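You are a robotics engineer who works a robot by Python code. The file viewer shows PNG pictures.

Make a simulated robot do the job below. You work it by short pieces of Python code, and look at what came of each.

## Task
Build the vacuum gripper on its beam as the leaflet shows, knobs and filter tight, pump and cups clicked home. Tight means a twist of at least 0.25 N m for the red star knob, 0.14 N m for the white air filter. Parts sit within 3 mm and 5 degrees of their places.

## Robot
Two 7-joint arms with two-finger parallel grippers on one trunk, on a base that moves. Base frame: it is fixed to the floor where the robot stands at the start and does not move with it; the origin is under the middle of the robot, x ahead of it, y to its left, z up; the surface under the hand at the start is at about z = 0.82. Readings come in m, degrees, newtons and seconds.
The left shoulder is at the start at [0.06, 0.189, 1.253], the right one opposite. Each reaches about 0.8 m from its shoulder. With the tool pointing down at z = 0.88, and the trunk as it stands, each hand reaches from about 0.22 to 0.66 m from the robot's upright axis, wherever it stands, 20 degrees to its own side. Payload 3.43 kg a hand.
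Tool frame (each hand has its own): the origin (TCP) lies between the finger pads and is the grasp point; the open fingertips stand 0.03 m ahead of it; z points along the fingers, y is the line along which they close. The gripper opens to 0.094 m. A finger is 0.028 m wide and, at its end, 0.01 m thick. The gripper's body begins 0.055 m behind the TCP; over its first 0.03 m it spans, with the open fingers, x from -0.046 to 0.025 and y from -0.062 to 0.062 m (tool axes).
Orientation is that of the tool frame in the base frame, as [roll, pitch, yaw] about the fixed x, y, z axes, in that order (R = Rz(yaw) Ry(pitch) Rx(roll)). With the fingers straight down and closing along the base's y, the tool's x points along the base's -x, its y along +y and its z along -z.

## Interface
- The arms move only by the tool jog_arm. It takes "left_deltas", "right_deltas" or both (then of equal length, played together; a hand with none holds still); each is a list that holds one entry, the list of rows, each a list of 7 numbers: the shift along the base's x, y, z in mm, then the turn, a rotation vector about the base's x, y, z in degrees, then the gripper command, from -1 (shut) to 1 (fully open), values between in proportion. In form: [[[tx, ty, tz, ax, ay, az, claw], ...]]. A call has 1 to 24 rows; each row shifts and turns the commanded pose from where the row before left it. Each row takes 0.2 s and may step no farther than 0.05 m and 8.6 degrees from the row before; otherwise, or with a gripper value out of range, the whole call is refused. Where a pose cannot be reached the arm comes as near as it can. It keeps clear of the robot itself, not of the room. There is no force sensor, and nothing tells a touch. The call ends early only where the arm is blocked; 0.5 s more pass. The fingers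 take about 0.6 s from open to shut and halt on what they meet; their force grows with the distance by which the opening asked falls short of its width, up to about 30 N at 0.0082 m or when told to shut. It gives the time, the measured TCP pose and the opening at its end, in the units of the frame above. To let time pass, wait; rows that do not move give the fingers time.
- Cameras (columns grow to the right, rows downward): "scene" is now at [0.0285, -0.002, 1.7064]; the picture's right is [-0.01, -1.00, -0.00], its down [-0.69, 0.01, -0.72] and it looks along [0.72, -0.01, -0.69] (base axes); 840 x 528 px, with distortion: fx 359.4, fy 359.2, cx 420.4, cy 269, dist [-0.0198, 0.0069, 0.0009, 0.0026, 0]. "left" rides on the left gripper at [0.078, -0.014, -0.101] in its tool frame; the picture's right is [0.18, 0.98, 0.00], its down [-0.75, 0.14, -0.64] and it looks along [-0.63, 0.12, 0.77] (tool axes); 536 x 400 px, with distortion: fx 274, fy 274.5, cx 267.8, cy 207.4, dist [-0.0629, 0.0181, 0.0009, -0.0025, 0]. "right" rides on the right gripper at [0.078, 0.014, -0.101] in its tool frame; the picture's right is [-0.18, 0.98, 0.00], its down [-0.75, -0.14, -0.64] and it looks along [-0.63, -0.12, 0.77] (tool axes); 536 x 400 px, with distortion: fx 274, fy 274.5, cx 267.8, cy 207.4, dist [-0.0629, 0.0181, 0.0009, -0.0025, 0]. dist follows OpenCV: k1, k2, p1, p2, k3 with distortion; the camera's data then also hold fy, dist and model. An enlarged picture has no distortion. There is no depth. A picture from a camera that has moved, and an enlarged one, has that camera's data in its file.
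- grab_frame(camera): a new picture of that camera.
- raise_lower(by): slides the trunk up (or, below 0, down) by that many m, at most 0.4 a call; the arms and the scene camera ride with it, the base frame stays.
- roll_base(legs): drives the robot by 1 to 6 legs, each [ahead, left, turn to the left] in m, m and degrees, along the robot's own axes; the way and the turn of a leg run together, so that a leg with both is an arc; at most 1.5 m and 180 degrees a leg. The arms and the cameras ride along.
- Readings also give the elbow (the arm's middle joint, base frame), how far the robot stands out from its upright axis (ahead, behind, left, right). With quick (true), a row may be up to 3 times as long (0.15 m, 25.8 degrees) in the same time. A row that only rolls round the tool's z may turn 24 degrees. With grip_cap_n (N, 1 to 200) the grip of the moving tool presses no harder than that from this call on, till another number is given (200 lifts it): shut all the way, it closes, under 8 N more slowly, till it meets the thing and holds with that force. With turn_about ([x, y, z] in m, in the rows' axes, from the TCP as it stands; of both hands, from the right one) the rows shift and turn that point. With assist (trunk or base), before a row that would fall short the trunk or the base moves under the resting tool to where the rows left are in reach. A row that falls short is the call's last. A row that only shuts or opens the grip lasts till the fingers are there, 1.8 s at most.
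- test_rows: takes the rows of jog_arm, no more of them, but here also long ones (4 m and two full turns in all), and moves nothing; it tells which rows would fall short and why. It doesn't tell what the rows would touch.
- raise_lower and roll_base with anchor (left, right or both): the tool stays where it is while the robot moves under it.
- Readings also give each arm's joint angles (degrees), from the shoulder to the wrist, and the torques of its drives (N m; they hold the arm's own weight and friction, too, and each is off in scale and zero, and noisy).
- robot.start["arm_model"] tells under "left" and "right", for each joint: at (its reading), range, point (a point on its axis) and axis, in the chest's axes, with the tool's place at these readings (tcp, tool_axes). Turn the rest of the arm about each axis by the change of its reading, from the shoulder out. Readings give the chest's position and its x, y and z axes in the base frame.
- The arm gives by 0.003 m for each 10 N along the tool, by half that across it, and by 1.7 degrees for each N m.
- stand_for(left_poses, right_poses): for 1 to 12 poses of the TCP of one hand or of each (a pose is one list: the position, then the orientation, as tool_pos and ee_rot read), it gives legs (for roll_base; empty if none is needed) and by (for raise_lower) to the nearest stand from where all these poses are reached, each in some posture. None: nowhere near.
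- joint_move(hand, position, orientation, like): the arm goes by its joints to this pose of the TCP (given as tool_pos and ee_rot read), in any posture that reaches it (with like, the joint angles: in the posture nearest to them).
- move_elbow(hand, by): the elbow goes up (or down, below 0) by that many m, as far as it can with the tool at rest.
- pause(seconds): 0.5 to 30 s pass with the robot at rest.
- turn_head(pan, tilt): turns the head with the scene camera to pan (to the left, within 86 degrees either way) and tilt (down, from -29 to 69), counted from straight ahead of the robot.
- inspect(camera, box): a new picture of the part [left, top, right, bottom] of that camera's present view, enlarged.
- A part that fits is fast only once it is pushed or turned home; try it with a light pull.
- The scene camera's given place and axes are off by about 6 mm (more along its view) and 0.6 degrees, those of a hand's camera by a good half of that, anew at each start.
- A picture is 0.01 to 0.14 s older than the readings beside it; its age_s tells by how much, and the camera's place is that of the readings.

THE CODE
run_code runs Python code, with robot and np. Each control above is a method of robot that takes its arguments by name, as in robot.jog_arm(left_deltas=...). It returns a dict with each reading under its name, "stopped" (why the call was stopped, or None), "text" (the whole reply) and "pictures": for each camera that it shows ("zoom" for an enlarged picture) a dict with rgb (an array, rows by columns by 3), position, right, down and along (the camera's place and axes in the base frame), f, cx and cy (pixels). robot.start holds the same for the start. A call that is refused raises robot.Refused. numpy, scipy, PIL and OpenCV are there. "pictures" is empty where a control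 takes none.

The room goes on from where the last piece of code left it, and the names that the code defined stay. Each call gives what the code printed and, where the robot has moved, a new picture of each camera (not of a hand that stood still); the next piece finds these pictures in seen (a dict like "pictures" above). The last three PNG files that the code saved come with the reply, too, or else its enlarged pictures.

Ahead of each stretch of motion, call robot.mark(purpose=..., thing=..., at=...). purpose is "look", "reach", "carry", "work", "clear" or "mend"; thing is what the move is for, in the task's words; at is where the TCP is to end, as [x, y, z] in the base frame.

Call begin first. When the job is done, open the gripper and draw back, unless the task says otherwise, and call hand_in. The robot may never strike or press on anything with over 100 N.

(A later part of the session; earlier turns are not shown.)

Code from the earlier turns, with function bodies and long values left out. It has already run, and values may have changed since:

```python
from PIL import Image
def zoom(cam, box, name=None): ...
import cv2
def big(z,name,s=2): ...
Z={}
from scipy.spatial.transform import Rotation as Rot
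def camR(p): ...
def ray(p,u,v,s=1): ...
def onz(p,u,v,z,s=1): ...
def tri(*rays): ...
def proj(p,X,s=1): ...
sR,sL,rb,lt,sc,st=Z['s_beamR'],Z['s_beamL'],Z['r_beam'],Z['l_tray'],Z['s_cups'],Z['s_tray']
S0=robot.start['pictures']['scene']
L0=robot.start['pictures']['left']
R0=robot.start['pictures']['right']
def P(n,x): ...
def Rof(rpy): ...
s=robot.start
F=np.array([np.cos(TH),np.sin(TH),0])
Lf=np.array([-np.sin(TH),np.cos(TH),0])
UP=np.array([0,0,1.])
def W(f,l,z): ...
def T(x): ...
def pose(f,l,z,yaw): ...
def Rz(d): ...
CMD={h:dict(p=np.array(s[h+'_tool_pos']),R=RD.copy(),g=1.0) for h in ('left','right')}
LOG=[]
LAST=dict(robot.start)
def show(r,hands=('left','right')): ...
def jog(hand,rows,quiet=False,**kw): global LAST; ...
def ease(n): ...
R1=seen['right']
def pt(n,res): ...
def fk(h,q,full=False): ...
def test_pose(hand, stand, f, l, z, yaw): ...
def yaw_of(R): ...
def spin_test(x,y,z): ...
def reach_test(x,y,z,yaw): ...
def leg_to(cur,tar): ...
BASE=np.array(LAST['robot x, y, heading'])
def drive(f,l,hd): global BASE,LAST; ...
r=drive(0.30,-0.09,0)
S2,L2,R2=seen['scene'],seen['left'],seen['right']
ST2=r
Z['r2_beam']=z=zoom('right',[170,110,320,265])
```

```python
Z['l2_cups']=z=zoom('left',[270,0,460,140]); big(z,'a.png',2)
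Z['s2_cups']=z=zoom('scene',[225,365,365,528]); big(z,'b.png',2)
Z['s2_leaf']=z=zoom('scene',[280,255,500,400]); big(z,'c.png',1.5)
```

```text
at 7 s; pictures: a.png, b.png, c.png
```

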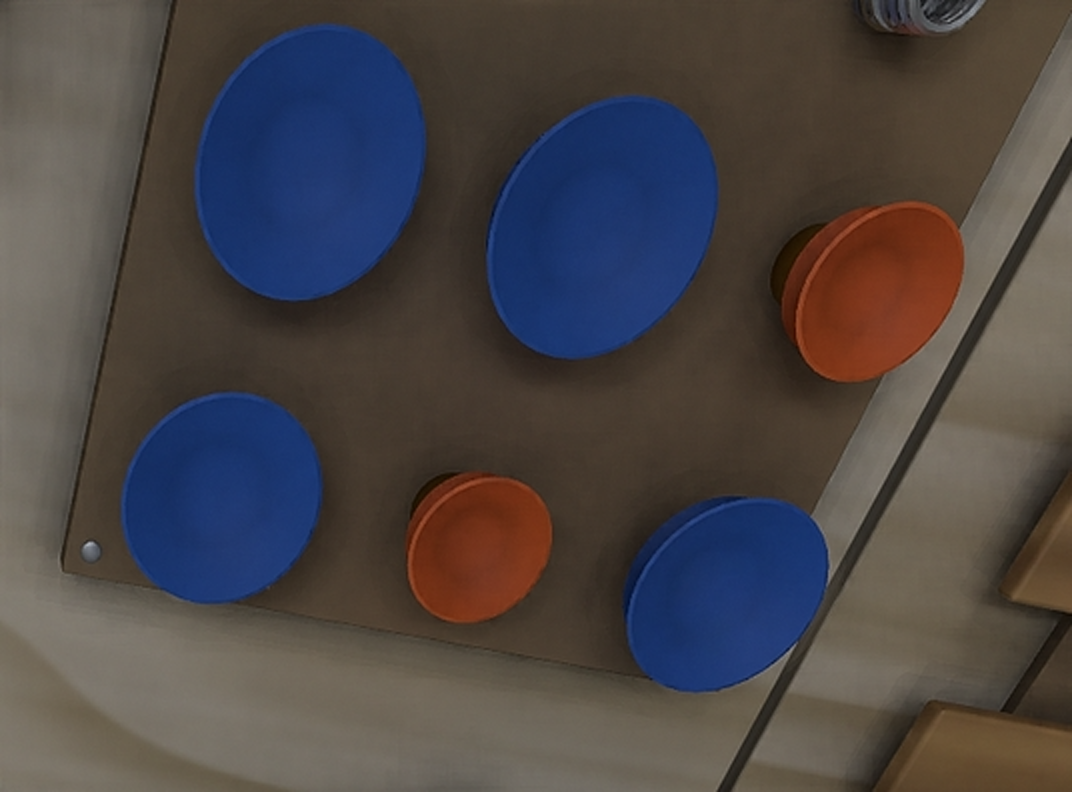

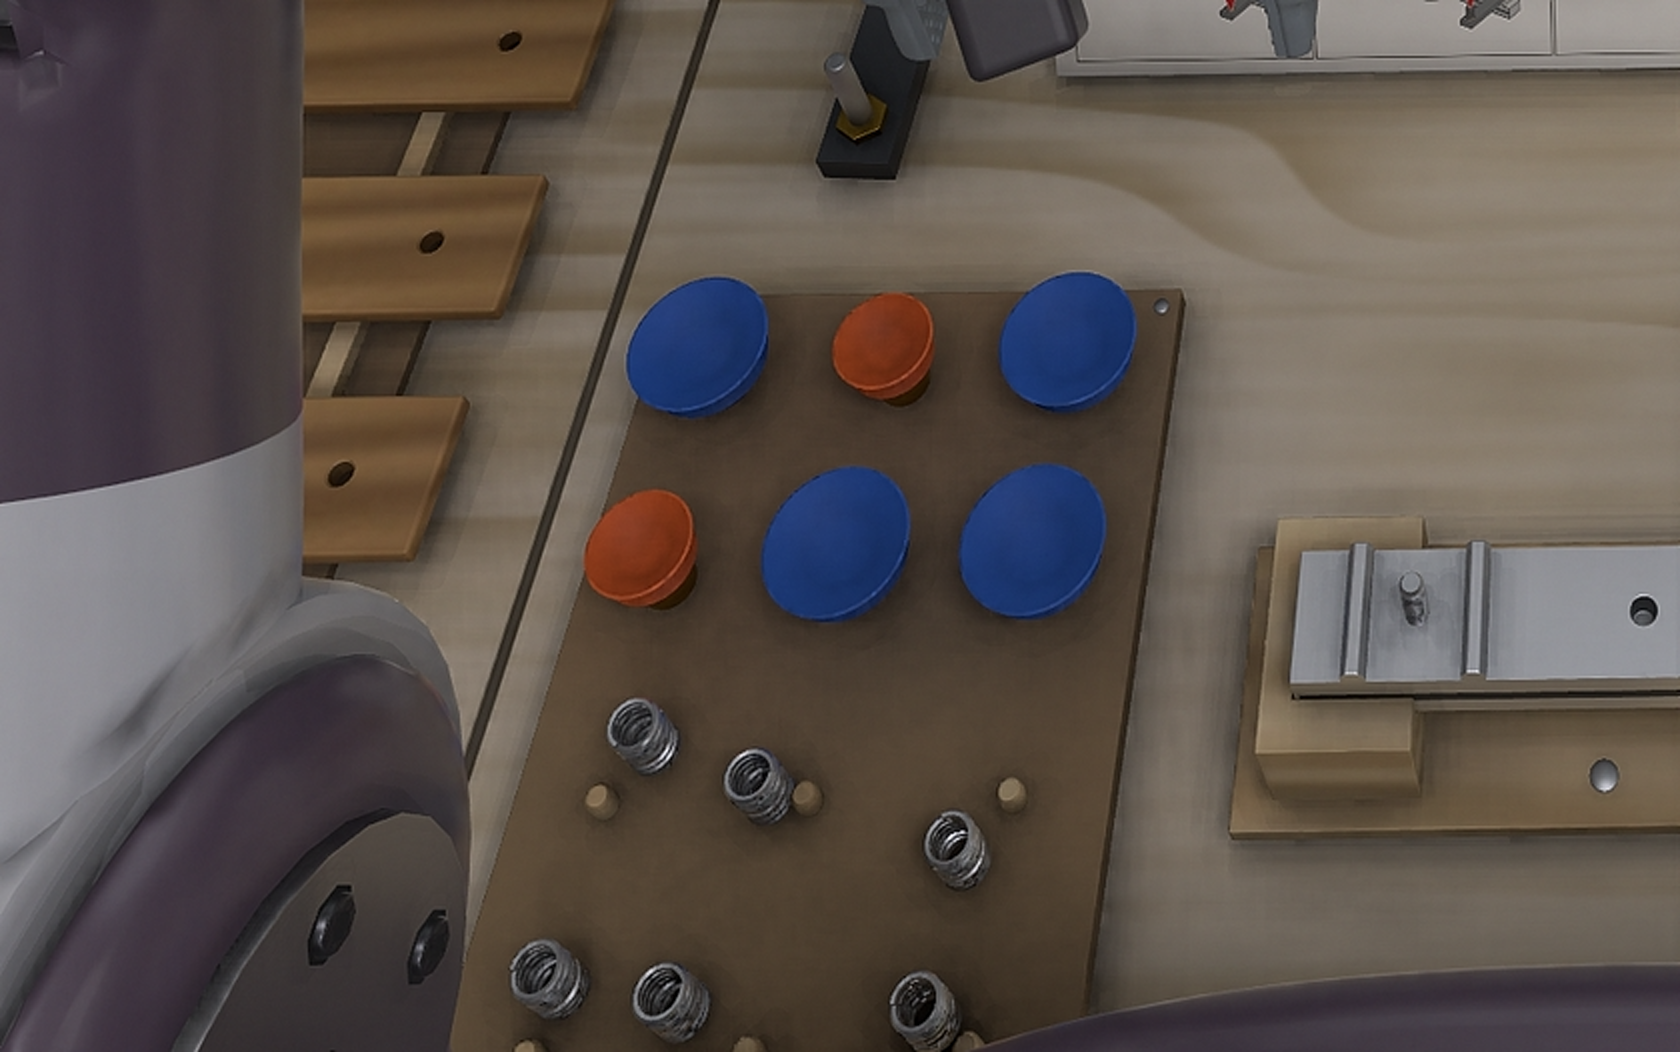

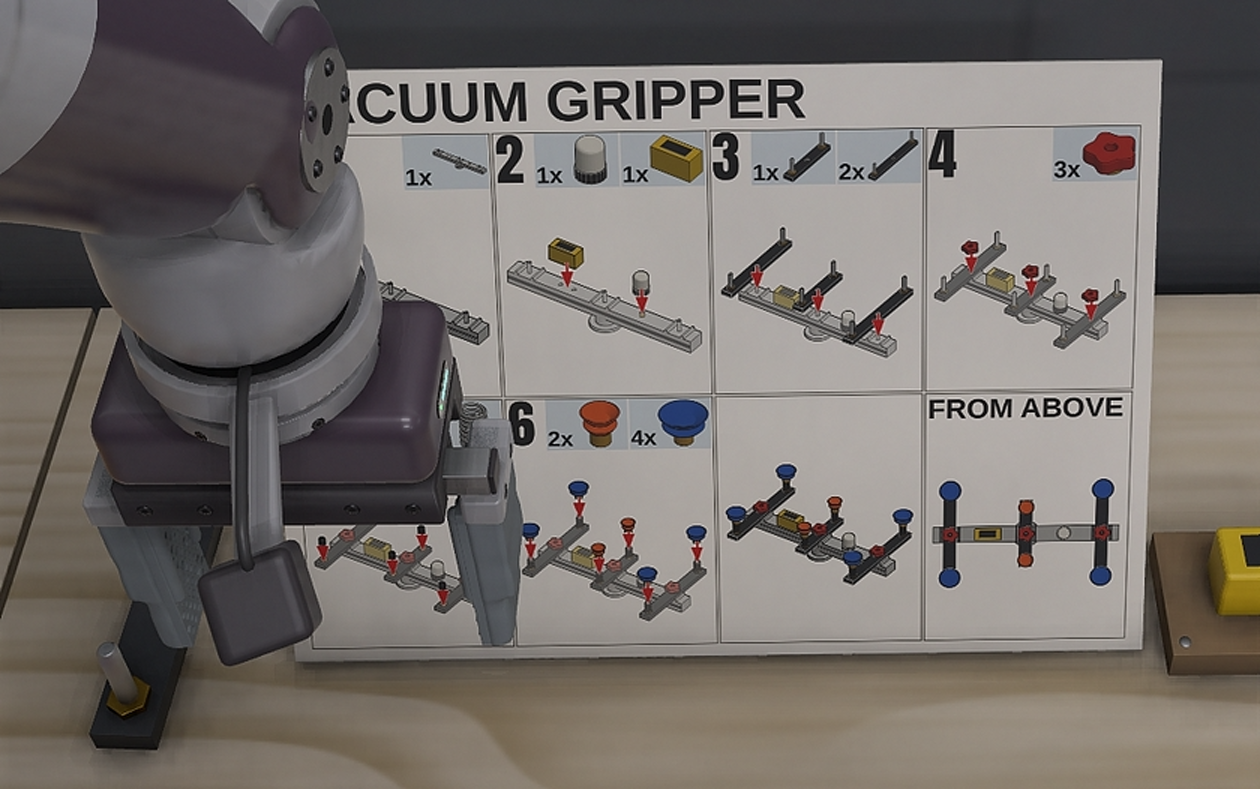

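```python
from scipy.optimize import least_squares
from scipy.sparse import lil_matrix
OBS=[]
def skey(cam,p): return (cam,)+tuple(np.round(p['position'],4))+tuple(np.round(p['along'],3))
def ob(cam,p,s,sig=1.0,**pts):
    k=skey(cam,p)
    for n,(u,v) in pts.items():
        o,d=ray(p,u,v,s); dc=camR(p).T@d
        OBS[:]=[x for x in OBS if not(x['n']==n and x['k']==k)]
        OBS.append(dict(n=n,cam=cam,k=k,p0=np.array(p['position']),R0=camR(p),d=dc,sig=sig*np.hypot(0.8/p['f'],0.0003)))
MOUNT={c:np.zeros(6) for c in ('scene','left','right')}; SN={}; PT={}
MS={'scene':np.r_[[.005,.005,.008],[np.radians(.5)]*3],'left':np.r_[[.0025,.0025,.004],[np.radians(.3)]*3]}; MS['right']=MS['left']
SS=np.r_[[.0008]*3,[np.radians(.08)]*3]
EXTRA=[]   # functions f(PT,MOUNT)->residual list
def rv(v): return cv2.Rodrigues(np.asarray(v,float))[0]
def corr(cam,p0,R0,m,sn):
    return p0+R0@m[:3]+sn[:3], rv(sn[3:])@R0@rv(m[3:])
def BA(verbose=True,thr=2.5):
    names=sorted({o['n'] for o in OBS}); cnt={n:[o for o in OBS if o['n']==n] for n in names}
    names=[n for n in names if len(cnt[n])>=2 or n in PT]
    obs=[o for o in OBS if o['n'] in names]; keys=sorted({o['k'] for o in obs})
    for n in names:
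        if n not in PT: PT[n]=tri(*[(o['p0'],o['R0']@o['d']) for o in cnt[n]])[0]
    cams=['scene','left','right']; ki={k:18+6*i for i,k in enumerate(keys)}; o0=18+6*len(keys); ni={n:o0+3*i for i,n in enumerate(names)}
    x0=np.concatenate([MOUNT[c] for c in cams]+[SN.get(k,np.zeros(6)) for k in keys]+[PT[n] for n in names])
    byk={k:[o for o in obs if o['k']==k] for k in keys}; obs=[o for k in keys for o in byk[k]]
    G={}
    for k in keys:
        oo=byk[k]; D=np.array([o['d'] for o in oo]); e1=np.cross(D,[0,1,0]); e1/=np.linalg.norm(e1,axis=1)[:,None]; e2=np.cross(D,e1)
        G[k]=(np.array([ni[o['n']] for o in oo])[:,None]+np.arange(3),e1,e2,np.array([o['sig'] for o in oo]))
    pin=np.concatenate([PT[n] for n in names])
    def res(x):
        out=[]
        for k in keys:
            o=byk[k][0]; ci=6*cams.index(k[0]); p,R=corr(k[0],o['p0'],o['R0'],x[ci:ci+6],x[ki[k]:ki[k]+6])
            I,e1,e2,sg=G[k]; c=(x[I]-p)@R; c/=np.linalg.norm(c,axis=1)[:,None]
            out.append((np.stack([(c*e1).sum(1),(c*e2).sum(1)],1)/sg[:,None]).ravel())
        for i,c in enumerate(cams): out.append(x[6*i:6*i+6]/MS[c])
        for k in keys: out.append(x[ki[k]:ki[k]+6]/SS)
        out.append((x[o0:]-pin)/0.1)
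        if EXTRA:
            Pd={n:x[ni[n]:ni[n]+3] for n in names}; Md={c:x[6*i:6*i+6] for i,c in enumerate(cams)}
            for f in EXTRA: out.append(np.ravel(f(Pd,Md)))
        return np.concatenate(out)
    sol=least_squares(res,x0,x_scale=1e-3,loss='soft_l1',f_scale=2.0,max_nfev=25); x=sol.x
    C=np.linalg.inv(sol.jac.T@sol.jac); sd=np.sqrt(np.diag(C))
    for i,c in enumerate(cams):
        MOUNT[c]=x[6*i:6*i+6]
        if verbose: print(c,np.round(x[6*i:6*i+3]*1e3,2),np.round(np.degrees(x[6*i+3:6*i+6]),2),'+-',np.round(sd[6*i:6*i+3]*1e3,2),np.round(np.degrees(sd[6*i+3:6*i+6]),2))
    for k in keys: SN[k]=x[ki[k]:ki[k]+6]
    global PSD; PSD={}
    for n in names: PT[n]=x[ni[n]:ni[n]+3]; PSD[n]=sd[ni[n]:ni[n]+3]
    rr=sol.fun[:2*len(obs)].reshape(-1,2); print('rms',np.sqrt((rr**2).mean()).round(2),'n',len(obs))
    for o,q in zip(obs,rr):
        if np.abs(q).max()>thr: print('  out',o['n'],o['k'][:4],np.round(q,1))
def pp(*ns):
    for n in ns: print(n,'T',np.round(T(PT[n])*1e3,1),'+-',np.round(PSD[n]*1e3,1))
ob('scene',sL,1.5,sLt=(357,178),h1=(670,308),h2=(813,335),sMt=(1179,329),riv=(558,560),bmFL=(186,150),bmNL=(164,289),blkFL=(146,123),blkNL=(101,372),blkNL2=(317,413))
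ob('scene',sR,1.5,sRt=(969,375),nip=(503,333),blkNR2=(931,625),bmFR=(1099,400))
ob('scene',st,1.5,k1=(652,362),k2=(870,397),k3=(1094,432),Bh=(677,250),Blt=(393,110),Brt=(1082,212),Slt=(802,588),riv3=(74,369),pFL=(182,235),pFR=(303,255),pNR=(311,292),pNL=(188,272))
ob('scene',sc,2,riv1=(425,820),riv2=(1255,202),sp1=(667,449),sp2=(793,521),sp3=(566,640),sp4=(696,690),sp5=(1012,621),sp6=(973,756),cO1=(680,283),cO2=(952,147),cB1=(744,110),cB2=(1165,184),cB3=(897,321),cB4=(1119,363))
ob('scene',Z['s_armA'],1.5,Ah=(624,425),Ant=(528,545),Aft=(707,131),lfBL=(762,646))
ob('right',rb,2,sRt=(259,522),sMt=(977,541),nip=(615,490),blkNR2=(264,306),bmNR=(108,387),bmFR=(118,505),blkNR=(66,301))
ob('left',lt,2,riv1=(746,262),sp1=(563,484),sp2=(471,424),sp3=(634,368),sp4=(538,318),cO1=(549,592),cO2=(367,649),cB1=(508,688))
ob('right',Z['r1_beam'],2,nip=(599,160),sMt=(492,605))
ob('right',Z['r1_beam2'],2,sLt=(522,339),h1=(603,94),riv=(802,78),riv2=(198,261),cO1=(420,713),cO2=(218,535),cB1=(216,650),cB2=(220,406),cB3=(433,605),cB4=(450,486),bmNL=(622,403),bmFL=(483,355),blkNL=(690,421),blkNL2=(716,311),blkFL=(448,333))
ob('scene',Z['s2_tray'],1.5,k1=(590,308),k2=(788,305),k3=(987,303),Bh=(596,150),Blt=(317,75),Brt=(942,68),Slt=(758,576),Srt=(1199,569),Sh=(926,644),riv3=(57,420),riv4=(1012,265),pFL=(138,265),pFR=(256,264),pNR=(265,310),pNL=(146,311))
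ob('scene',Z['s2_beamL'],1.5,sLt=(311,280),h1=(636,319),h2=(772,317),sMt=(1098,269),riv=(581,548),bmFL=(161,237),bmNL=(144,419),blkFL=(127,191),blkNL=(96,518),blkNL2=(310,515))
ob('scene',Z['s2_beamR'],1.5,nip=(545,292),sRt=(951,259),blkNR2=(955,493),bmFR=(1061,211),bmNR=(1116,394),blkNR=(1169,490))
ob('left',Z['l2_arm'],2,Ah=(491,412),Aft=(407,709),lfBL=(371,166))
ob('right',Z['r2_tray'],2,k1=(439,236),Blt=(145,437),Slt=(795,317),Sh=(854,27),riv3=(589,755),pFR=(425,610),pNR=(479,625),pNL=(490,724),pFL=(439,710))
ob('right',Z['r2_beam'],2,sRt=(571,283),nip=(509,464),h2=(427,726),h1=(414,770),bmFR=(543,111),bmNR=(667,146),blkNR=(723,108))
ob('left',Z['l2_cups'],2,2,riv2=(91,550),cB4=(310,163),cB3=(601,228),cO1=(879,292),cB2=(222,498),cO2=(480,549),cB1=(726,595))
ob('scene',Z['s2_cups'],2,Ant=(835,64),riv2=(1161,306),cB1=(697,344),cO2=(883,342),cB2=(1068,339),cO1=(639,545),cB3=(836,543),cB4=(1033,540),sp1=(635,724),sp2=(751,775),sp5=(950,838),sp3=(539,968),sp4=(660,991),sp6=(919,1001))
ob('scene',Z['s2_leaf'],1.5,lfBL=(296,660),lfBR=(1143,649),lfTR=(1162,59))
import time as _t; t0=_t.time(); BA(); print(_t.time()-t0)
pp(*sorted(PT))
for k in SN: print(k[:4],np.round(SN[k][:3]*1e3,1),np.round(np.degrees(SN[k][3:]),2))
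```

```text
scene [0.77 3.42 8.44] [ 0.26 -0.32  0.08] +- [2.48 2.75 2.61] [0.15 0.15 0.15]
left [ 0.44 -0.26  2.15] [-0.    0.11  0.06] +- [1.82 1.94 2.5 ] [0.2  0.2  0.19]
right [-1.07  1.4  -4.7 ] [-0.07  0.21  0.43] +- [1.18 1.91 2.14] [0.16 0.15 0.15]
rms 0.3 n 146
4.10232949256897
Aft T [1033.5  213.1  884.2] +- [7.2 2.2 6.4]
Ah T [922.  218.8 836.4] +- [3.9 2.1 4.6]
Ant T [809.2 223.9 885.6] +- [3.1 2.  4. ]
Bh T [ 941.5 -503.6  837.3] +- [3.1 3.  4.7]
Blt T [ 942.9 -392.6  882.6] +- [1.8 1.5 3. ]
Brt T [ 942.2 -615.3  883.3] +- [3.2 3.7 4.7]
Sh T [ 752.3 -553.9  834.7] +- [1.4 1.4 3.3]
Slt T [ 751.7 -485.4  882.7] +- [1.3 1.2 2.9]
blkFL T [635.5  29.8 882.5] +- [1.5 1.4 2.9]
blkNL T [564.   29.6 882.1] +- [1.4 1.3 2.9]
blkNL2 T [564.5 -19.8 881.2] +- [1.3 1.2 2.9]
blkNR T [ 564.6 -431.7  881.4] +- [0.9 0.9 2.8]
blkNR2 T [ 564.  -381.8  882.6] +- [1. 1. 3.]
bmFL T [619.6  18.7 896.3] +- [1.4 1.3 2.9]
bmFR T [ 620.4 -420.9  895.7] +- [1.  1.  2.7]
bmNL T [580.3  18.6 895.5] +- [1.4 1.3 2.8]
bmNR T [ 580.3 -420.5  896. ] +- [0.9 0.9 2.7]
cB1 T [704.3 252.1 870.3] +- [2.1 1.9 3.1]
cB2 T [704.8 116.2 869.3] +- [1.8 1.6 3. ]
cB3 T [634.4 184.  870.2] +- [1.8 1.7 3.1]
cB4 T [634.5 116.1 869.8] +- [1.7 1.6 3. ]
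cO1 T [633.9 251.8 870.9] +- [2.  1.9 3.1]
cO2 T [704.7 184.3 869.5] +- [1.9 1.8 3.1]
h1 T [599.9 -95.  896.8] +- [1.2 1.1 2.8]
h2 T [ 599.9 -127.   896.9] +- [1.2 1.1 2.9]
k1 T [ 859.7 -470.8  861.6] +- [1.6 1.4 3. ]
k2 T [ 861.2 -539.6  859.7] +- [2.6 2.8 4.4]
k3 T [ 860.2 -606.9  860.9] +- [2.6 3.2 4.5]
lfBL T [836.9 151.3 826.4] +- [2.6 1.8 3.8]
nip T [ 600.  -290.8  907.9] +- [0.9 0.8 2.7]
pFL T [ 868.6 -316.   877.8] +- [1.6 1.3 2.9]
pFR T [ 868.2 -355.5  878.2] +- [1.6 1.3 2.9]
pNL T [ 850.8 -315.7  878.2] +- [1.5 1.3 2.9]
pNR T [ 850.5 -355.2  878.5] +- [1.5 1.3 2.9]
riv T [570.1 -81.  831.8] +- [1.2 1.1 2.9]
riv1 T [466.1 276.5 835.1] +- [4.2 2.1 7.9]
riv2 T [732.7  91.3 834. ] +- [1.8 1.6 3.1]
riv3 T [ 831.8 -287.5  841.9] +- [1.5 1.3 3. ]
sLt T [600.6 -20.7 922.8] +- [1.3 1.3 2.8]
sMt T [ 600.  -200.9  924. ] +- [1.  0.9 2.7]
sRt T [ 600.  -380.7  923.9] +- [0.9 0.9 2.7]
sp1 T [582.  240.7 859.5] +- [2.1 1.8 3.4]
sp2 T [565.8 197.4 860.8] +- [2.  1.7 3.3]
sp3 T [513.9 249.  860.5] +- [2.  1.8 3.5]
sp4 T [506.8 208.8 861.5] +- [1.9 1.7 3.3]
sp5 T [546.9 128.4 861.8] +- [2.  1.6 3.8]
sp6 T [503.6 129.1 861.6] +- [1.9 1.6 3.8]
('left', np.float64(0.3085), np.float64(0.137), np.float64(1.2491)) [-0.5  0.2 -0.2] [0.01 0.04 0.01]
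('left', np.float64(0.6029), np.float64(-0.1009), np.float64(1.2478)) [ 0.5 -0.2  0.1] [-0.01 -0.04 -0.01]
('right', np.float64(0.2441), np.float64(-0.418), np.float64(1.2164)) [-0.1 -0.1  0.1] [ 0.01 -0.   -0.01]
('right', np.float64(0.3433), np.float64(-0.5093), np.float64(1.2978)) [0.5 0.  0.1] [-0.   -0.02 -0.  ]
('right', np.float64(0.4876), np.float64(-0.7364), np.float64(1.2971)) [-0.5  0.1 -0. ] [0.01 0.03 0.01]
('scene', np.float64(0.0285), np.float64(-0.002), np.float64(1.7064)) [-0.  -0.1 -0.1] [-0.01 -0.01  0.02]
('scene', np.float64(0.2993), np.float64(-0.1705), np.float64(1.7064)) [0.  0.1 0. ] [ 0.02 -0.01 -0.01]
at 7 s; pictures: none, as the robot has not moved
```

```python
ob('scene',S0,1,lfTR=(586.3,216),lfBR=(565,311)); 
def gam(im,g=0.6): return (255*(im/255.)**g).astype(np.uint8)
def side(zs,name,s=1.5,g=0.7):
    Image.fromarray(np.hstack([cv2.resize(gam(z['rgb'],g),None,fx=s,fy=s,interpolation=cv2.INTER_CUBIC) for z in zs])).save(name)
Z['lf0a']=zoom('left',[125,118,215,200]); Z['lf0b']=zoom('left',[320,150,410,232])
side([Z['lf0a'],Z['lf0b']],'a.png')
Z['rf0a']=zoom('right',[125,148,215,230]); Z['rf0b']=zoom('right',[320,116,410,198])
side([Z['rf0a'],Z['rf0b']],'b.png')
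print(Z['lf0a']['rgb'].shape)
BA(); pp('lfTR','lfBR','lfBL')
```

```text
(396, 536, 3)
scene [0.67 3.5  8.5 ] [ 0.26 -0.32  0.08] +- [2.48 2.75 2.61] [0.15 0.15 0.15]
left [ 0.5  -0.3   2.31] [-0.    0.11  0.06] +- [1.83 1.94 2.5 ] [0.2  0.2  0.19]
right [-1.08  1.3  -4.59] [-0.07  0.21  0.43] +- [1.18 1.9  2.14] [0.16 0.15 0.15]
rms 0.31 n 150
lfTR T [ 987.8 -269.1 1086.6] +- [ 9.8  5.4 10. ]
lfBR T [ 830.8 -267.1  837.1] +- [ 5.9  3.8 11. ]
lfBL T [837.  151.4 826.2] +- [2.6 1.8 3.8]
at 7 s; pictures: a.png, b.png
```

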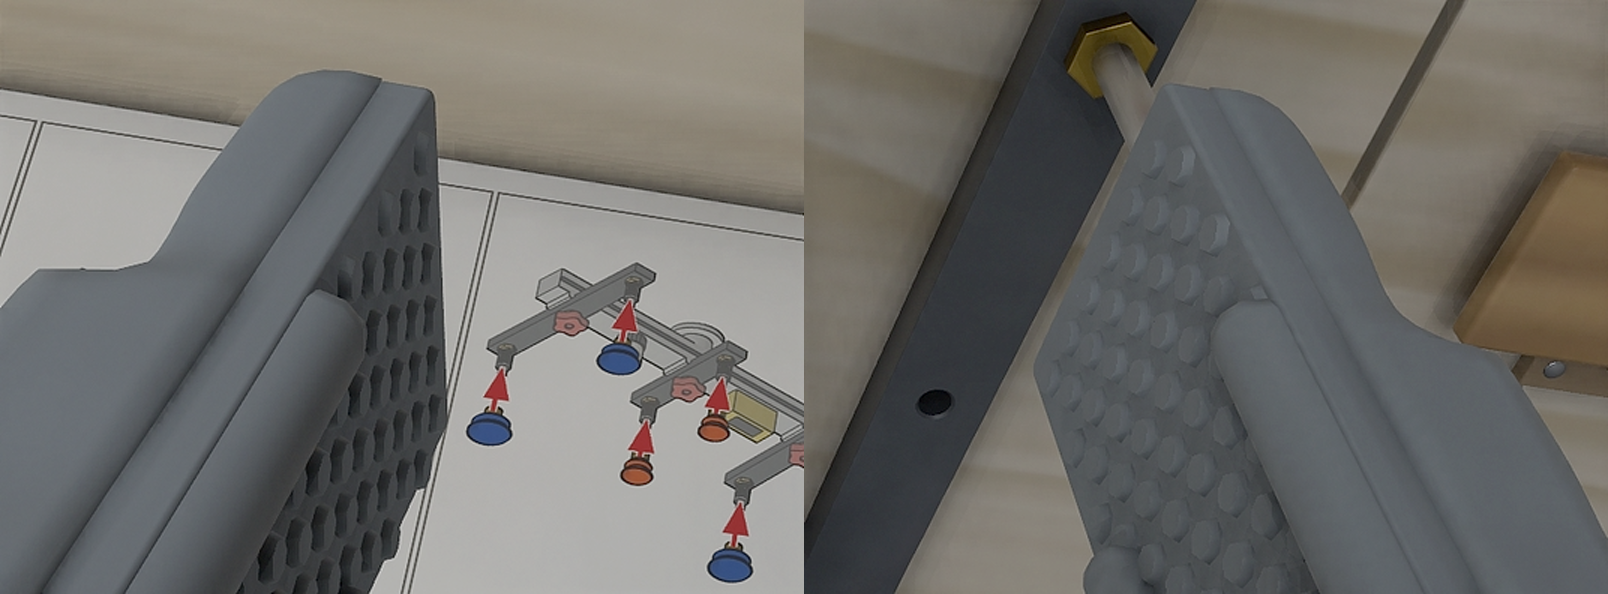

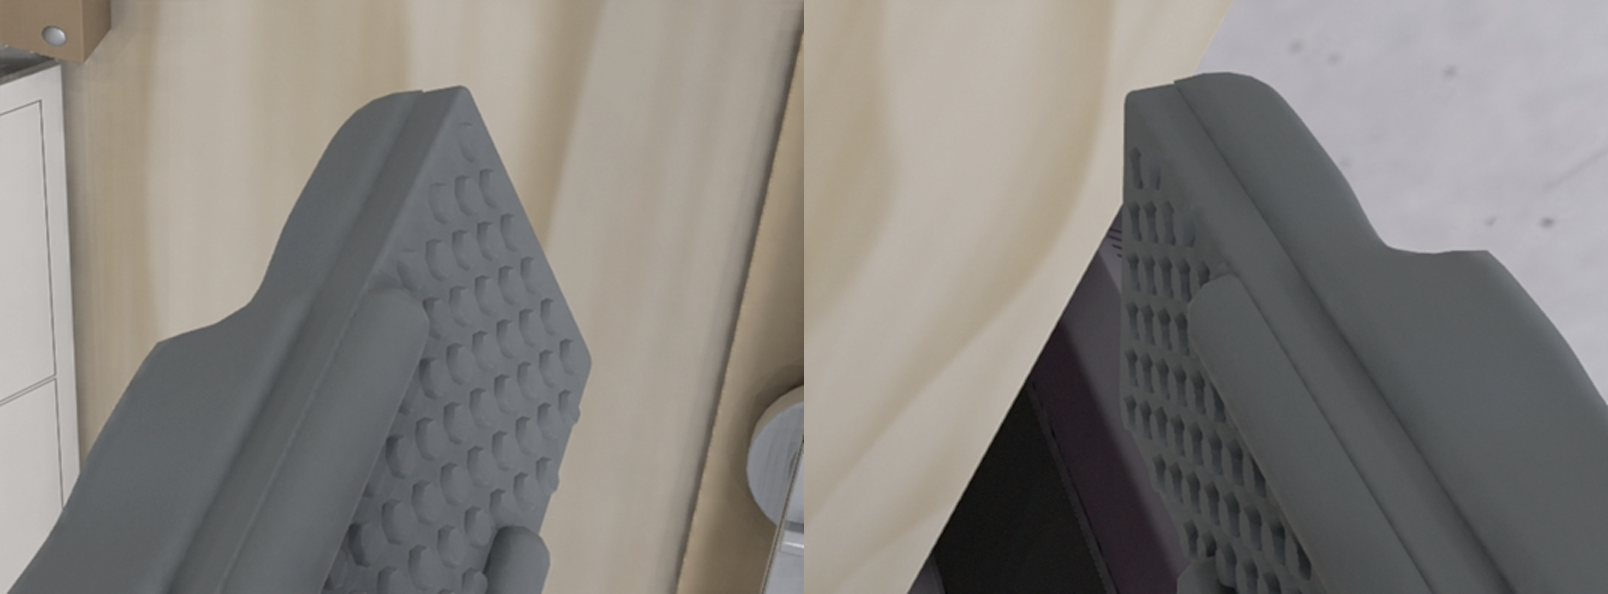

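```python
def nom(hand,phi=10.5,tilt=39.85,r=0.0793,z=-0.101):
    sg=-1 if hand=='left' else 1; ph=np.radians(phi)*sg; t=np.radians(tilt)
    er=np.array([np.cos(ph),np.sin(ph),0]); right=np.array([-np.sin(ph),np.cos(ph),0]); al=-er*np.sin(t)+UP*np.cos(t)
    return er*r+UP*z, np.stack([right,np.cross(al,right),al],1)
NOM={h:nom(h) for h in ('left','right')}
MREC=[]
def mrec(h,p,r):
    R=Rof(r[h+'_ee_rot']); t=np.array(r[h+'_tool_pos']); a=R.T@(p['position']-t)-NOM[h][0]; b=Rot.from_matrix(R.T@camR(p)@NOM[h][1].T).as_rotvec(degrees=True)
    MREC.append((h,a,b)); print(h,'cam-nom mm',np.round(a*1e3,1),'deg',np.round(b,2))
mrec('left',L0,s);mrec('right',R0,s);mrec('right',R1,LOG[0]['r']);mrec('left',L2,ST2);mrec('right',R2,ST2)
def camray(p,u,v,s=1): return camR(p).T@ray(p,u,v,s)[1]
def toolcam(h,m=None):
    m=MOUNT[h] if m is None else m; t,R=NOM[h]; return t+R@m[:3],R@rv(m[3:])
FOBS=[]
def fob(h,p,s,w,sx,sy,u,v): FOBS.append((h,camray(p,u,v,s),w,sx,sy))
fob('left',Z['lf0a'],1.5,.0938,1,-1,434,87); fob('left',Z['lf0a'],1.5,.0938,-1,-1,447,430)
fob('left',Z['lf0b'],1.5,.0938,1,1,361,84); fob('left',Z['lf0b'],1.5,.0938,-1,1,228,372)
fob('right',Z['rf0a'],1.5,.0938,1,-1,467,85); fob('right',Z['rf0a'],1.5,.0938,-1,-1,592,362)
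fob('right',Z['rf0b'],1.5,.0938,1,1,322,92); fob('right',Z['rf0b'],1.5,.0938,-1,1,317,425)
# finger parameters ride in a pseudo point: (half width, pad offset, tip z)
PT['fing']=np.array([.013,.0005,.03]); OBS.append(dict(OBS[0],n='fing',sig=1e3))
def fres(Pd,Md):
    a,dl,zt=Pd['fing']; out=[(zt-.03)/.0004,(dl-.0005)/.0007]
    for h,d,w,sx,sy in FOBS:
        t,R=toolcam(h,Md[h]); c=R.T@(np.array([sx*a,sy*(w/2+dl),zt])-t); c/=np.linalg.norm(c)
        out+=list(np.cross(c,d)/0.0012)
    return out
EXTRA[:]=[fres]
for o in OBS: o['sig']*=0.6
_ob=ob
def ob(cam,p,s,sig=1.0,**pts): _ob(cam,p,s,sig*0.6,**pts)
BA(); print(PT['fing'],PSD['fing']); print(np.round(fres(PT,MOUNT),1)); pp('Ah','Ant','Aft','sLt','nip','k1')
for h in ('left','right'): print(h,toolcam(h)[0])
```

```text
left cam-nom mm [-1.7  0.9 -0.4] deg [ 0.1   0.06 -0.03]
right cam-nom mm [1.3 1.2 0.3] deg [-0.06 -0.08  0.17]
right cam-nom mm [-0.8  2.   0.7] deg [ 0.06 -0.06  0.05]
left cam-nom mm [0.7 1.3 0.3] deg [-0.05 -0.04 -0.03]
right cam-nom mm [-2.3  0.5  0.9] deg [-0.07 -0.06  0.15]
scene [0.4  5.86 9.98] [ 0.3  -0.31  0.06] +- [1.82 1.92 1.75] [0.12 0.11 0.1 ]
left [ 0.52 -2.42  4.77] [-0.05  0.14  0.08] +- [0.48 0.48 1.29] [0.15 0.16 0.1 ]
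right [-1.04  0.26 -2.61] [0.01 0.21 0.43] +- [0.33 0.42 1.33] [0.12 0.1  0.08]
rms 0.5 n 151
[0.014  0.0011 0.0299] [0.0002 0.0004 0.0004]
[-0.2  0.8  0.4 -0.2  0.1 -0.5 -0.1 -0.2 -0.7 -0.2  0.2  0.9  0.4 -0.2 -0.7  0.6 -0.1  1.4 -0.6  0.4  1.3 -0.2 -0.5 -2.6  0.1  0.9]
Ah T [923.1 219.4 832.7] +- [2.5 1.2 2.9]
Ant T [809.8 224.5 882.1] +- [1.9 1.1 2.4]
Aft T [1035.1  213.9  880.2] +- [4.6 1.2 4. ]
sLt T [600.8 -20.4 919.6] +- [0.8 0.8 1.5]
nip T [ 600.2 -290.8  905. ] +- [0.7 0.6 1.4]
k1 T [ 860.1 -470.9  858.8] +- [1.1 0.9 1.6]
left [ 0.0769 -0.0137 -0.0958]
right [ 0.0796  0.0137 -0.1032]
at 7 s; pictures: none, as the robot has not moved
```

```python
def tool_from(h,p):
    t,R=NOM[h]; Rt=camR(p)@R.T; return np.array(p['position'])-Rt@t, Rt
def G(w): return float(np.clip(2*w/0.094-1,-1,1))
YAW={}
def sync(h,p):
    t,R=tool_from(h,p); CMD[h]['p']=t
def tyaw(h): return yaw_of(CMD[h]['R'])+13.3
def plan(h,wps,vmax=0.040,wmax=8.3,smooth=3):
    """wps: list of (xyz world, dyaw from the present, width or None, [vmax])"""
    c=CMD[h]; cur=np.r_[c['p'],0.,c['g']]; ts=[0]; X=[cur]
    for wp in wps:
        g=X[-1][4] if wp[2] is None else G(wp[2]); n=np.r_[wp[0],wp[1],g]; v=wp[3] if len(wp)>3 else vmax
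        dt=max(np.linalg.norm(n[:3]-X[-1][:3])/v,abs(n[3]-X[-1][3])/wmax,1e-3); ts.append(ts[-1]+dt); X.append(n)
    X=np.array(X); N=int(np.ceil(ts[-1]-1e-6)); tt=np.linspace(0,ts[-1],N+1)
    Y=np.stack([np.interp(tt,ts,X[:,i]) for i in range(5)],1)
    D=np.diff(Y,axis=0)
    if smooth>1: D=np.stack([np.convolve(D[:,i],np.ones(smooth)/smooth) for i in range(5)],1)
    g=np.clip(cur[4]+np.cumsum(D[:,4]),-1,1)
    return [[1e3*d[0],1e3*d[1],1e3*d[2],0,0,d[3],gg] for d,gg in zip(D,g)]
def dry(h,rows):
    if len(rows)>24:
        k=int(np.ceil(len(rows)/24)); rows=[list(np.sum(np.array(rows[i:i+k])[:,:6],0))+[rows[i][6]] for i in range(0,len(rows),k)]
    return robot.test_rows(**{h+'_deltas':[[[float(v) for v in q] for q in rows]]})['text']
def go(h,wps,check=True,quiet=False,jk={},**kw):
    rows=plan(h,wps,**kw)
    if check:
        t=dry(h,rows)
        if not t.startswith('every row'): raise RuntimeError(t)
    for i in range(0,len(rows),24):
        r=jog(h,rows[i:i+24],quiet=quiet or i+24<len(rows),**jk)
        if r.get('stopped'): break
    return r
def mark(p,t,x): robot.mark(purpose=p,thing=t,at=[round(float(v),4) for v in x])
def where(h):
    p=robot.grab_frame(camera=h)['pictures'][h]; t,R=tool_from(h,p)
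    print(h,'cam-tool T',np.round(T(t)*1e3,1),'minus cmd (T)',np.round(T(t-CMD[h]['p'])*1e3,1),'rot',np.round(Rot.from_matrix(R@CMD[h]['R'].T).as_rotvec(degrees=True),2),'yaw',round(yaw_of(R)+13.3,2))
    return p,t,R
sync('left',L2); sync('right',R2)
dA=PT['Aft']-PT['Ant']; dA[2]=0; dA/=np.linalg.norm(dA); yA=np.degrees(np.arctan2(dA@Lf,dA@F)); print(yA,tyaw('left'))
gA=PT['Ah']-0.045*dA; gA[2]=0.8515
dy=180+yA-tyaw('left')
mark('reach','long cross arm',gA)
r=go('left',[(W(.79,.225,1.02),dy*0.8,0.06),(np.r_[gA[:2],0.925],dy,0.05)])
L3,t,R=where('left'); mrec('left',L3,r)
```

```text
-2.6957737290448796 -0.40000000000000036
t 13.4 stopped None
left pos [0.904  0.0141 0.9262] T [0.8765 0.2217 0.9262] err mm [-1.5  0.5  1.2] rot err [ 0.14 -0.25  0.2 ] w 0.05
   q [14.3, 70.5, 8.9, 55.8, -0.1, 44.3, 163.4] tq [0.39, -12.64, -8.14, -4.74, 0.08, -0.03, 0.05]
left cam-tool T [875.6 222.5 926.8] minus cmd (T) [-2.5  0.9  1.8] rot [ 0.09 -0.16  0.23] yaw 177.53
left cam-nom mm [-0.8 -0.9 -0.5] deg [-0.06 -0.07 -0.03]
at 13 s; pictures: scene, left
```

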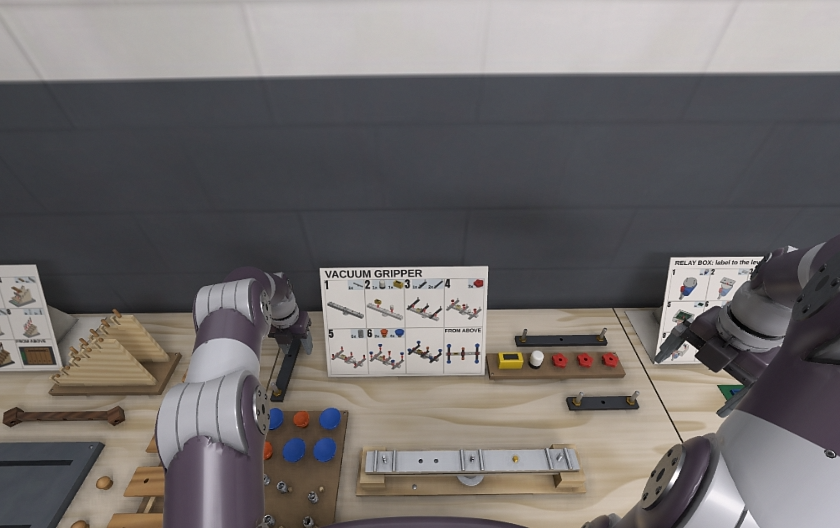

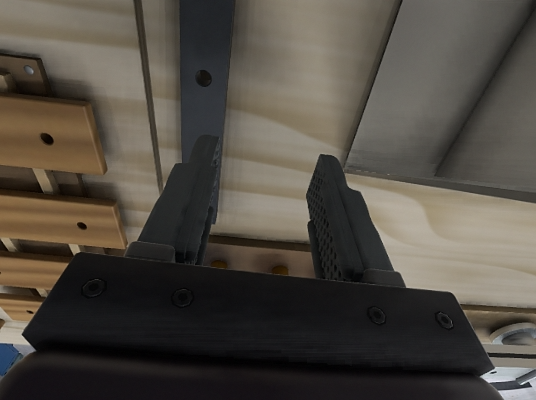

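```python
z=zoom('scene',[235,295,345,415]); Z['s3_A']=z; Image.fromarray(cv2.resize(gam(z['rgb'],.75),None,fx=1.5,fy=1.5,interpolation=cv2.INTER_CUBIC)).save('a.png')
z=zoom('left',[140,0,340,270]); Z['l3_A']=z; Image.fromarray(cv2.resize(gam(z['rgb'],.6),None,fx=2,fy=2,interpolation=cv2.INTER_CUBIC)).save('b.png')
print(proj(L3,[PT['Ah'],PT['Ant'],PT['lfBL']])); print(proj(Z['s3_A'],[PT['Ah'],PT['Ant'],PT['lfBL']],1.5))
print(T(onz(L3,203,77,.832)))
for e in LOG[-2:]: print(e['r']['text'])
```

```text
[[282.9168  50.6812]
 [252.8342 231.0043]
 [341.7007 169.0977]]
[[752.754  341.0481]
 [650.57   514.9875]
 [877.0922 526.6643]]
[0.8997 0.2701 0.832 ]
time: 4.8
left_tool_pos: [0.385, 0.1508, 1.1481]
left_ee_rot: [180.0, 0.0, 180.0]
left_width: 0.0938
left_joint angles: [-6.5, 9.5, 16.0, 114.4, 0.0, 40.1, 6.5]
left_joint torques: [0.35, -6.56, -5.96, -4.56, 0.1, -0.03, 0.04]
left_elbow: [0.1862, 0.1752, 1.5343]
right_tool_pos: [0.3215, -0.4333, 1.1976]
right_ee_rot: [-180.0, 0.1, -62.0]
right_width: 0.0938
right_joint angles: [43.2, 11.6, 9.9, 106.7, 0.2, 51.8, -161.4]
right_joint torques: [0.7, -6.95, -6.68, -3.37, -0.1, 0.02, -0.12]
right_elbow: [0.147, -0.2724, 1.5462]
right joints allow a turn about the tool's z of: [330.0, -10.0]
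trunk travel left (down, up): [-0.825, 0.165]
robot x, y, heading: [0.0002, 0.0027, 0.1]
stands out: [0.432, 0.23, 0.261, 0.534]
chest position: [0.0013, -0.0018, 1.2526]
chest axes: [[1.0, 0.0, -0.001], [0.0, 1.0, 0.0007], [0.001, -0.0007, 1.0]]
head pan, tilt: [-0.5, 43.6]
time: 13.4
left_tool_pos: [0.904, 0.0141, 0.9262]
left_ee_rot: [-179.8, -0.2, -15.8]
left_width: 0.05
left_joint angles: [14.3, 70.5, 8.9, 55.8, -0.1, 44.3, 163.4]
left_joint torques: [0.39, -12.64, -8.14, -4.74, 0.08, -0.03, 0.05]
left_elbow: [0.684, 0.0144, 1.3004]
right_tool_pos: [0.4828, -0.6562, 1.1969]
right_ee_rot: [-179.9, 0.1, -75.6]
right_width: 0.0938
right_joint angles: [43.2, 11.5, 9.9, 106.9, 0.2, 51.7, -161.4]
right_joint torques: [0.63, -7.16, -6.29, -3.38, -0.1, -0.03, -0.15]
right_elbow: [0.3508, -0.4607, 1.5444]
left joints allow a turn about the tool's z of: [330.0, -10.0]
trunk travel left (down, up): [-0.825, 0.165]
robot x, y, heading: [0.2683, -0.1642, -13.6]
stands out: [0.678, 0.255, 0.368, 0.533]
chest position: [0.2728, -0.1621, 1.2518]
chest axes: [[0.9719, -0.2356, -0.0018], [0.2356, 0.9719, 0.0002], [0.0017, -0.0006, 1.0]]
head pan, tilt: [-0.5, 43.6]
at 13 s; pictures: a.png, b.png
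```

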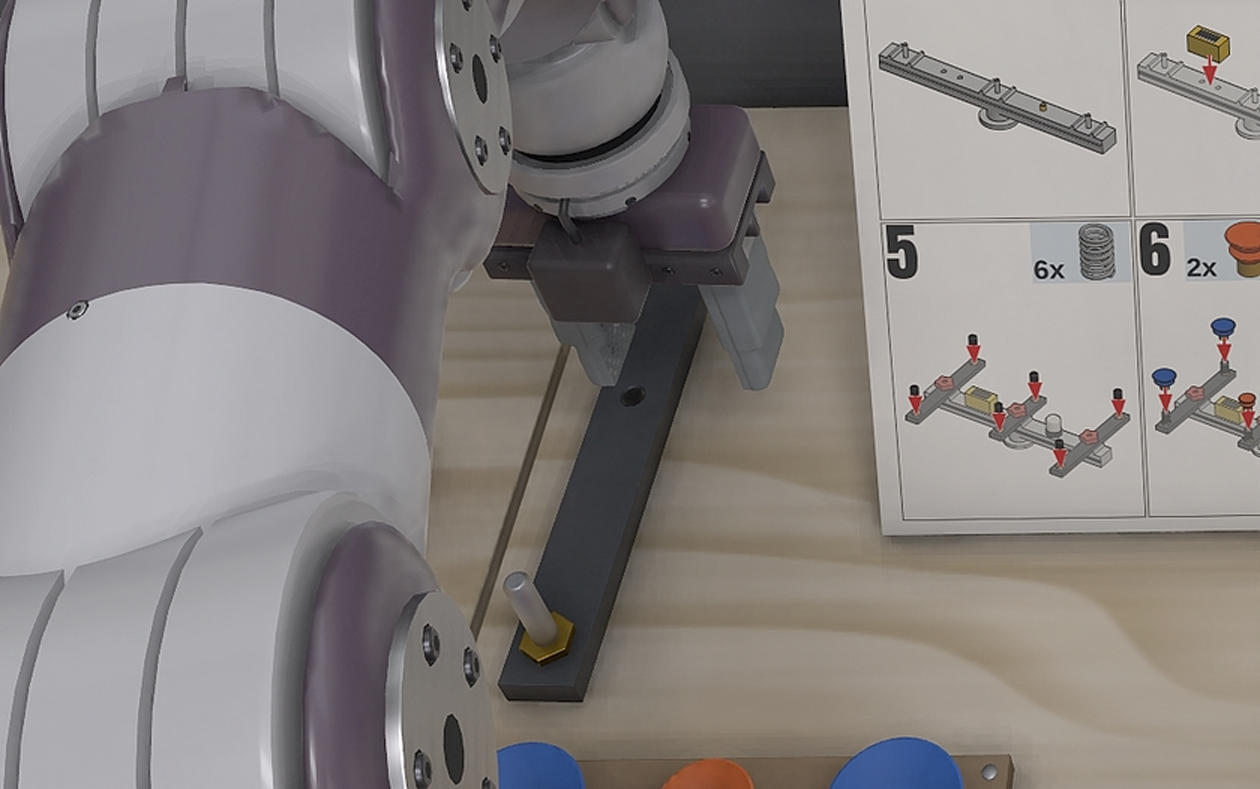

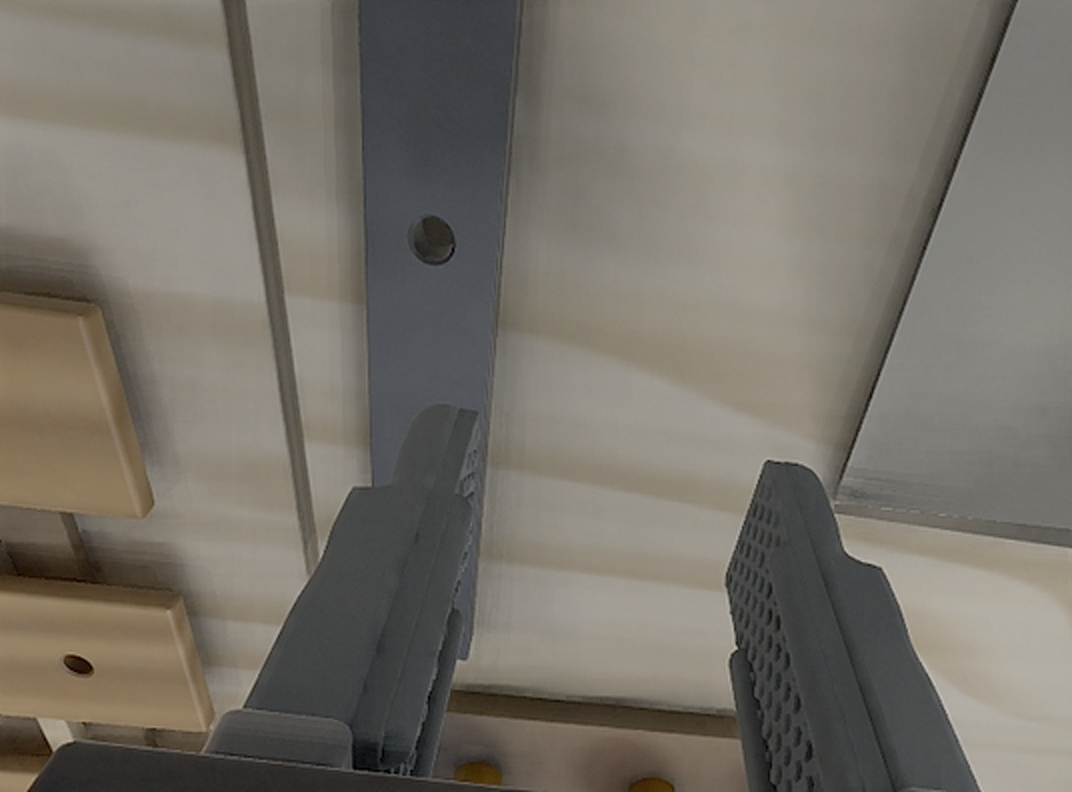

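```python
def cpic(cam,p):
    """picture with the fitted camera pose"""
    q=dict(p); pos,R=corr(cam,np.array(p['position']),camR(p),MOUNT[cam],SN.get(skey(cam,p),np.zeros(6)))
    q['position']=pos; q['right'],q['down'],q['along']=R.T; return q
ob('left',Z['l3_A'],2,A2h=(432,239)); ob('scene',Z['s3_A'],1.5,A2h=(632,396))
ob('scene',Z['s3_A'],1.5,riv2=(990,772))
fob('left',Z['l3_A'],2,.05,1,-1,479,410); fob('left',Z['l3_A'],2,.05,1,1,765,460); fob('left',Z['l3_A'],2,.05,-1,1,725,583)
BA(); pp('A2h'); print(PT['fing'],np.round(fres(PT,MOUNT),1))
cl=cpic('left',Z['l3_A']); cs=cpic('scene',Z['s3_A'])
for u,v in ((359,5),(371,480),(518,5),(495,330),(432,239)): print(T(onz(cl,u,v,.832,2)))
for u,v in ((632,396),(499,684),(581,686),(651,287),(702,287)): print(T(onz(cs,u,v,.832,1.5)))
print(T(onz(cs,516,581,.881,1.5)))
```

```text
scene [ 0.27  6.19 11.23] [ 0.28 -0.28  0.06] +- [1.79 1.82 1.33] [0.12 0.1  0.1 ]
left [ 0.87 -2.4   5.54] [0.03 0.05 0.  ] +- [0.38 0.47 0.88] [0.15 0.13 0.09]
right [-1.03  0.2  -1.8 ] [0.04 0.21 0.44] +- [0.32 0.41 0.84] [0.11 0.1  0.08]
rms 0.49 n 154
A2h T [899.2 267.8 831.4] +- [0.8 0.9 2. ]
[0.014  0.0008 0.0299] [-0.2  0.4  0.3 -0.1  0.1 -0.2  0.1 -0.  -0.4  0.1  0.1  1.9  0.9 -0.5 -0.8  0.6 -0.1  1.8 -0.8  0.4  1.1 -0.1 -0.4 -2.3  0.2  0.8  0.7 -0.   0.1 -0.5 -1.6
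 -0.2 -2.2  0.4  0.3]
[0.9399 0.2812 0.832 ]
[0.8338 0.2852 0.832 ]
[0.9442 0.2508 0.832 ]
[0.8806 0.2526 0.832 ]
[0.8994 0.2676 0.832 ]
[0.8988 0.2675 0.832 ]
[0.7696 0.2863 0.832 ]
[0.7683 0.2542 0.832 ]
[0.9551 0.2734 0.832 ]
[0.9548 0.2506 0.832 ]
[0.7858 0.2702 0.881 ]
at 13 s; pictures: none, as the robot has not moved
```

```python
print('slats',T(onz(cl,153,511,.85,2)),T(onz(cl,214,728,.85,2)))
def ctool(h,p):
    t,R=tool_from(h,p); sn=SN.get(skey(h,p),np.zeros(6))
    pc=np.array(p['position']); return pc+sn[:3]+rv(sn[3:])@(t-pc), rv(sn[3:])@R
CMD['left']['p']=ctool('left',L3)[0]
yA=-2.0; dA=np.cos(np.radians(yA))*F+np.sin(np.radians(yA))*Lf
gA=PT['A2h']-0.045*dA; gA[2]=0.852
mark('reach','long cross arm',gA)
dy=180+yA-177.53
r=go('left',[(np.r_[gA[:2],0.915],dy,0.048),(np.r_[gA[:2],0.873],dy,0.048)],vmax=0.02)
L4,t,R=where('left'); mrec('left',L4,r)
def gbig(z,name,s=2,g=.7): Image.fromarray(cv2.resize(gam(z['rgb'],g),None,fx=s,fy=s,interpolation=cv2.INTER_CUBIC)).save(name)
Z['l4']=z=zoom('left',[170,0,390,260]); gbig(z,'a.png',2,.6)
```

```text
slats [0.8277 0.3369 0.85  ] [0.7431 0.3369 0.85  ]
t 15.1 stopped None
left pos [0.8964 0.0645 0.8727] T [0.8575 0.269  0.8727] err mm [ 3.1 -1.1 -0.3] rot err [-0.    0.   -0.07] w 0.0483
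   q [19.9, 78.2, 9.1, 50.7, 0.1, 41.8, 158.0] tq [0.33, -12.87, -7.51, -4.47, 0.08, -0.11, 0.05]
left cam-tool T [856.3 269.9 874.8] minus cmd (T) [2.1 0.5 1.8] rot [0.   0.   0.02] yaw 177.79
left cam-nom mm [-1.3 -0.9 -2.1] deg [ 0.   -0.   -0.09]
at 15 s; pictures: scene, left, a.png
```

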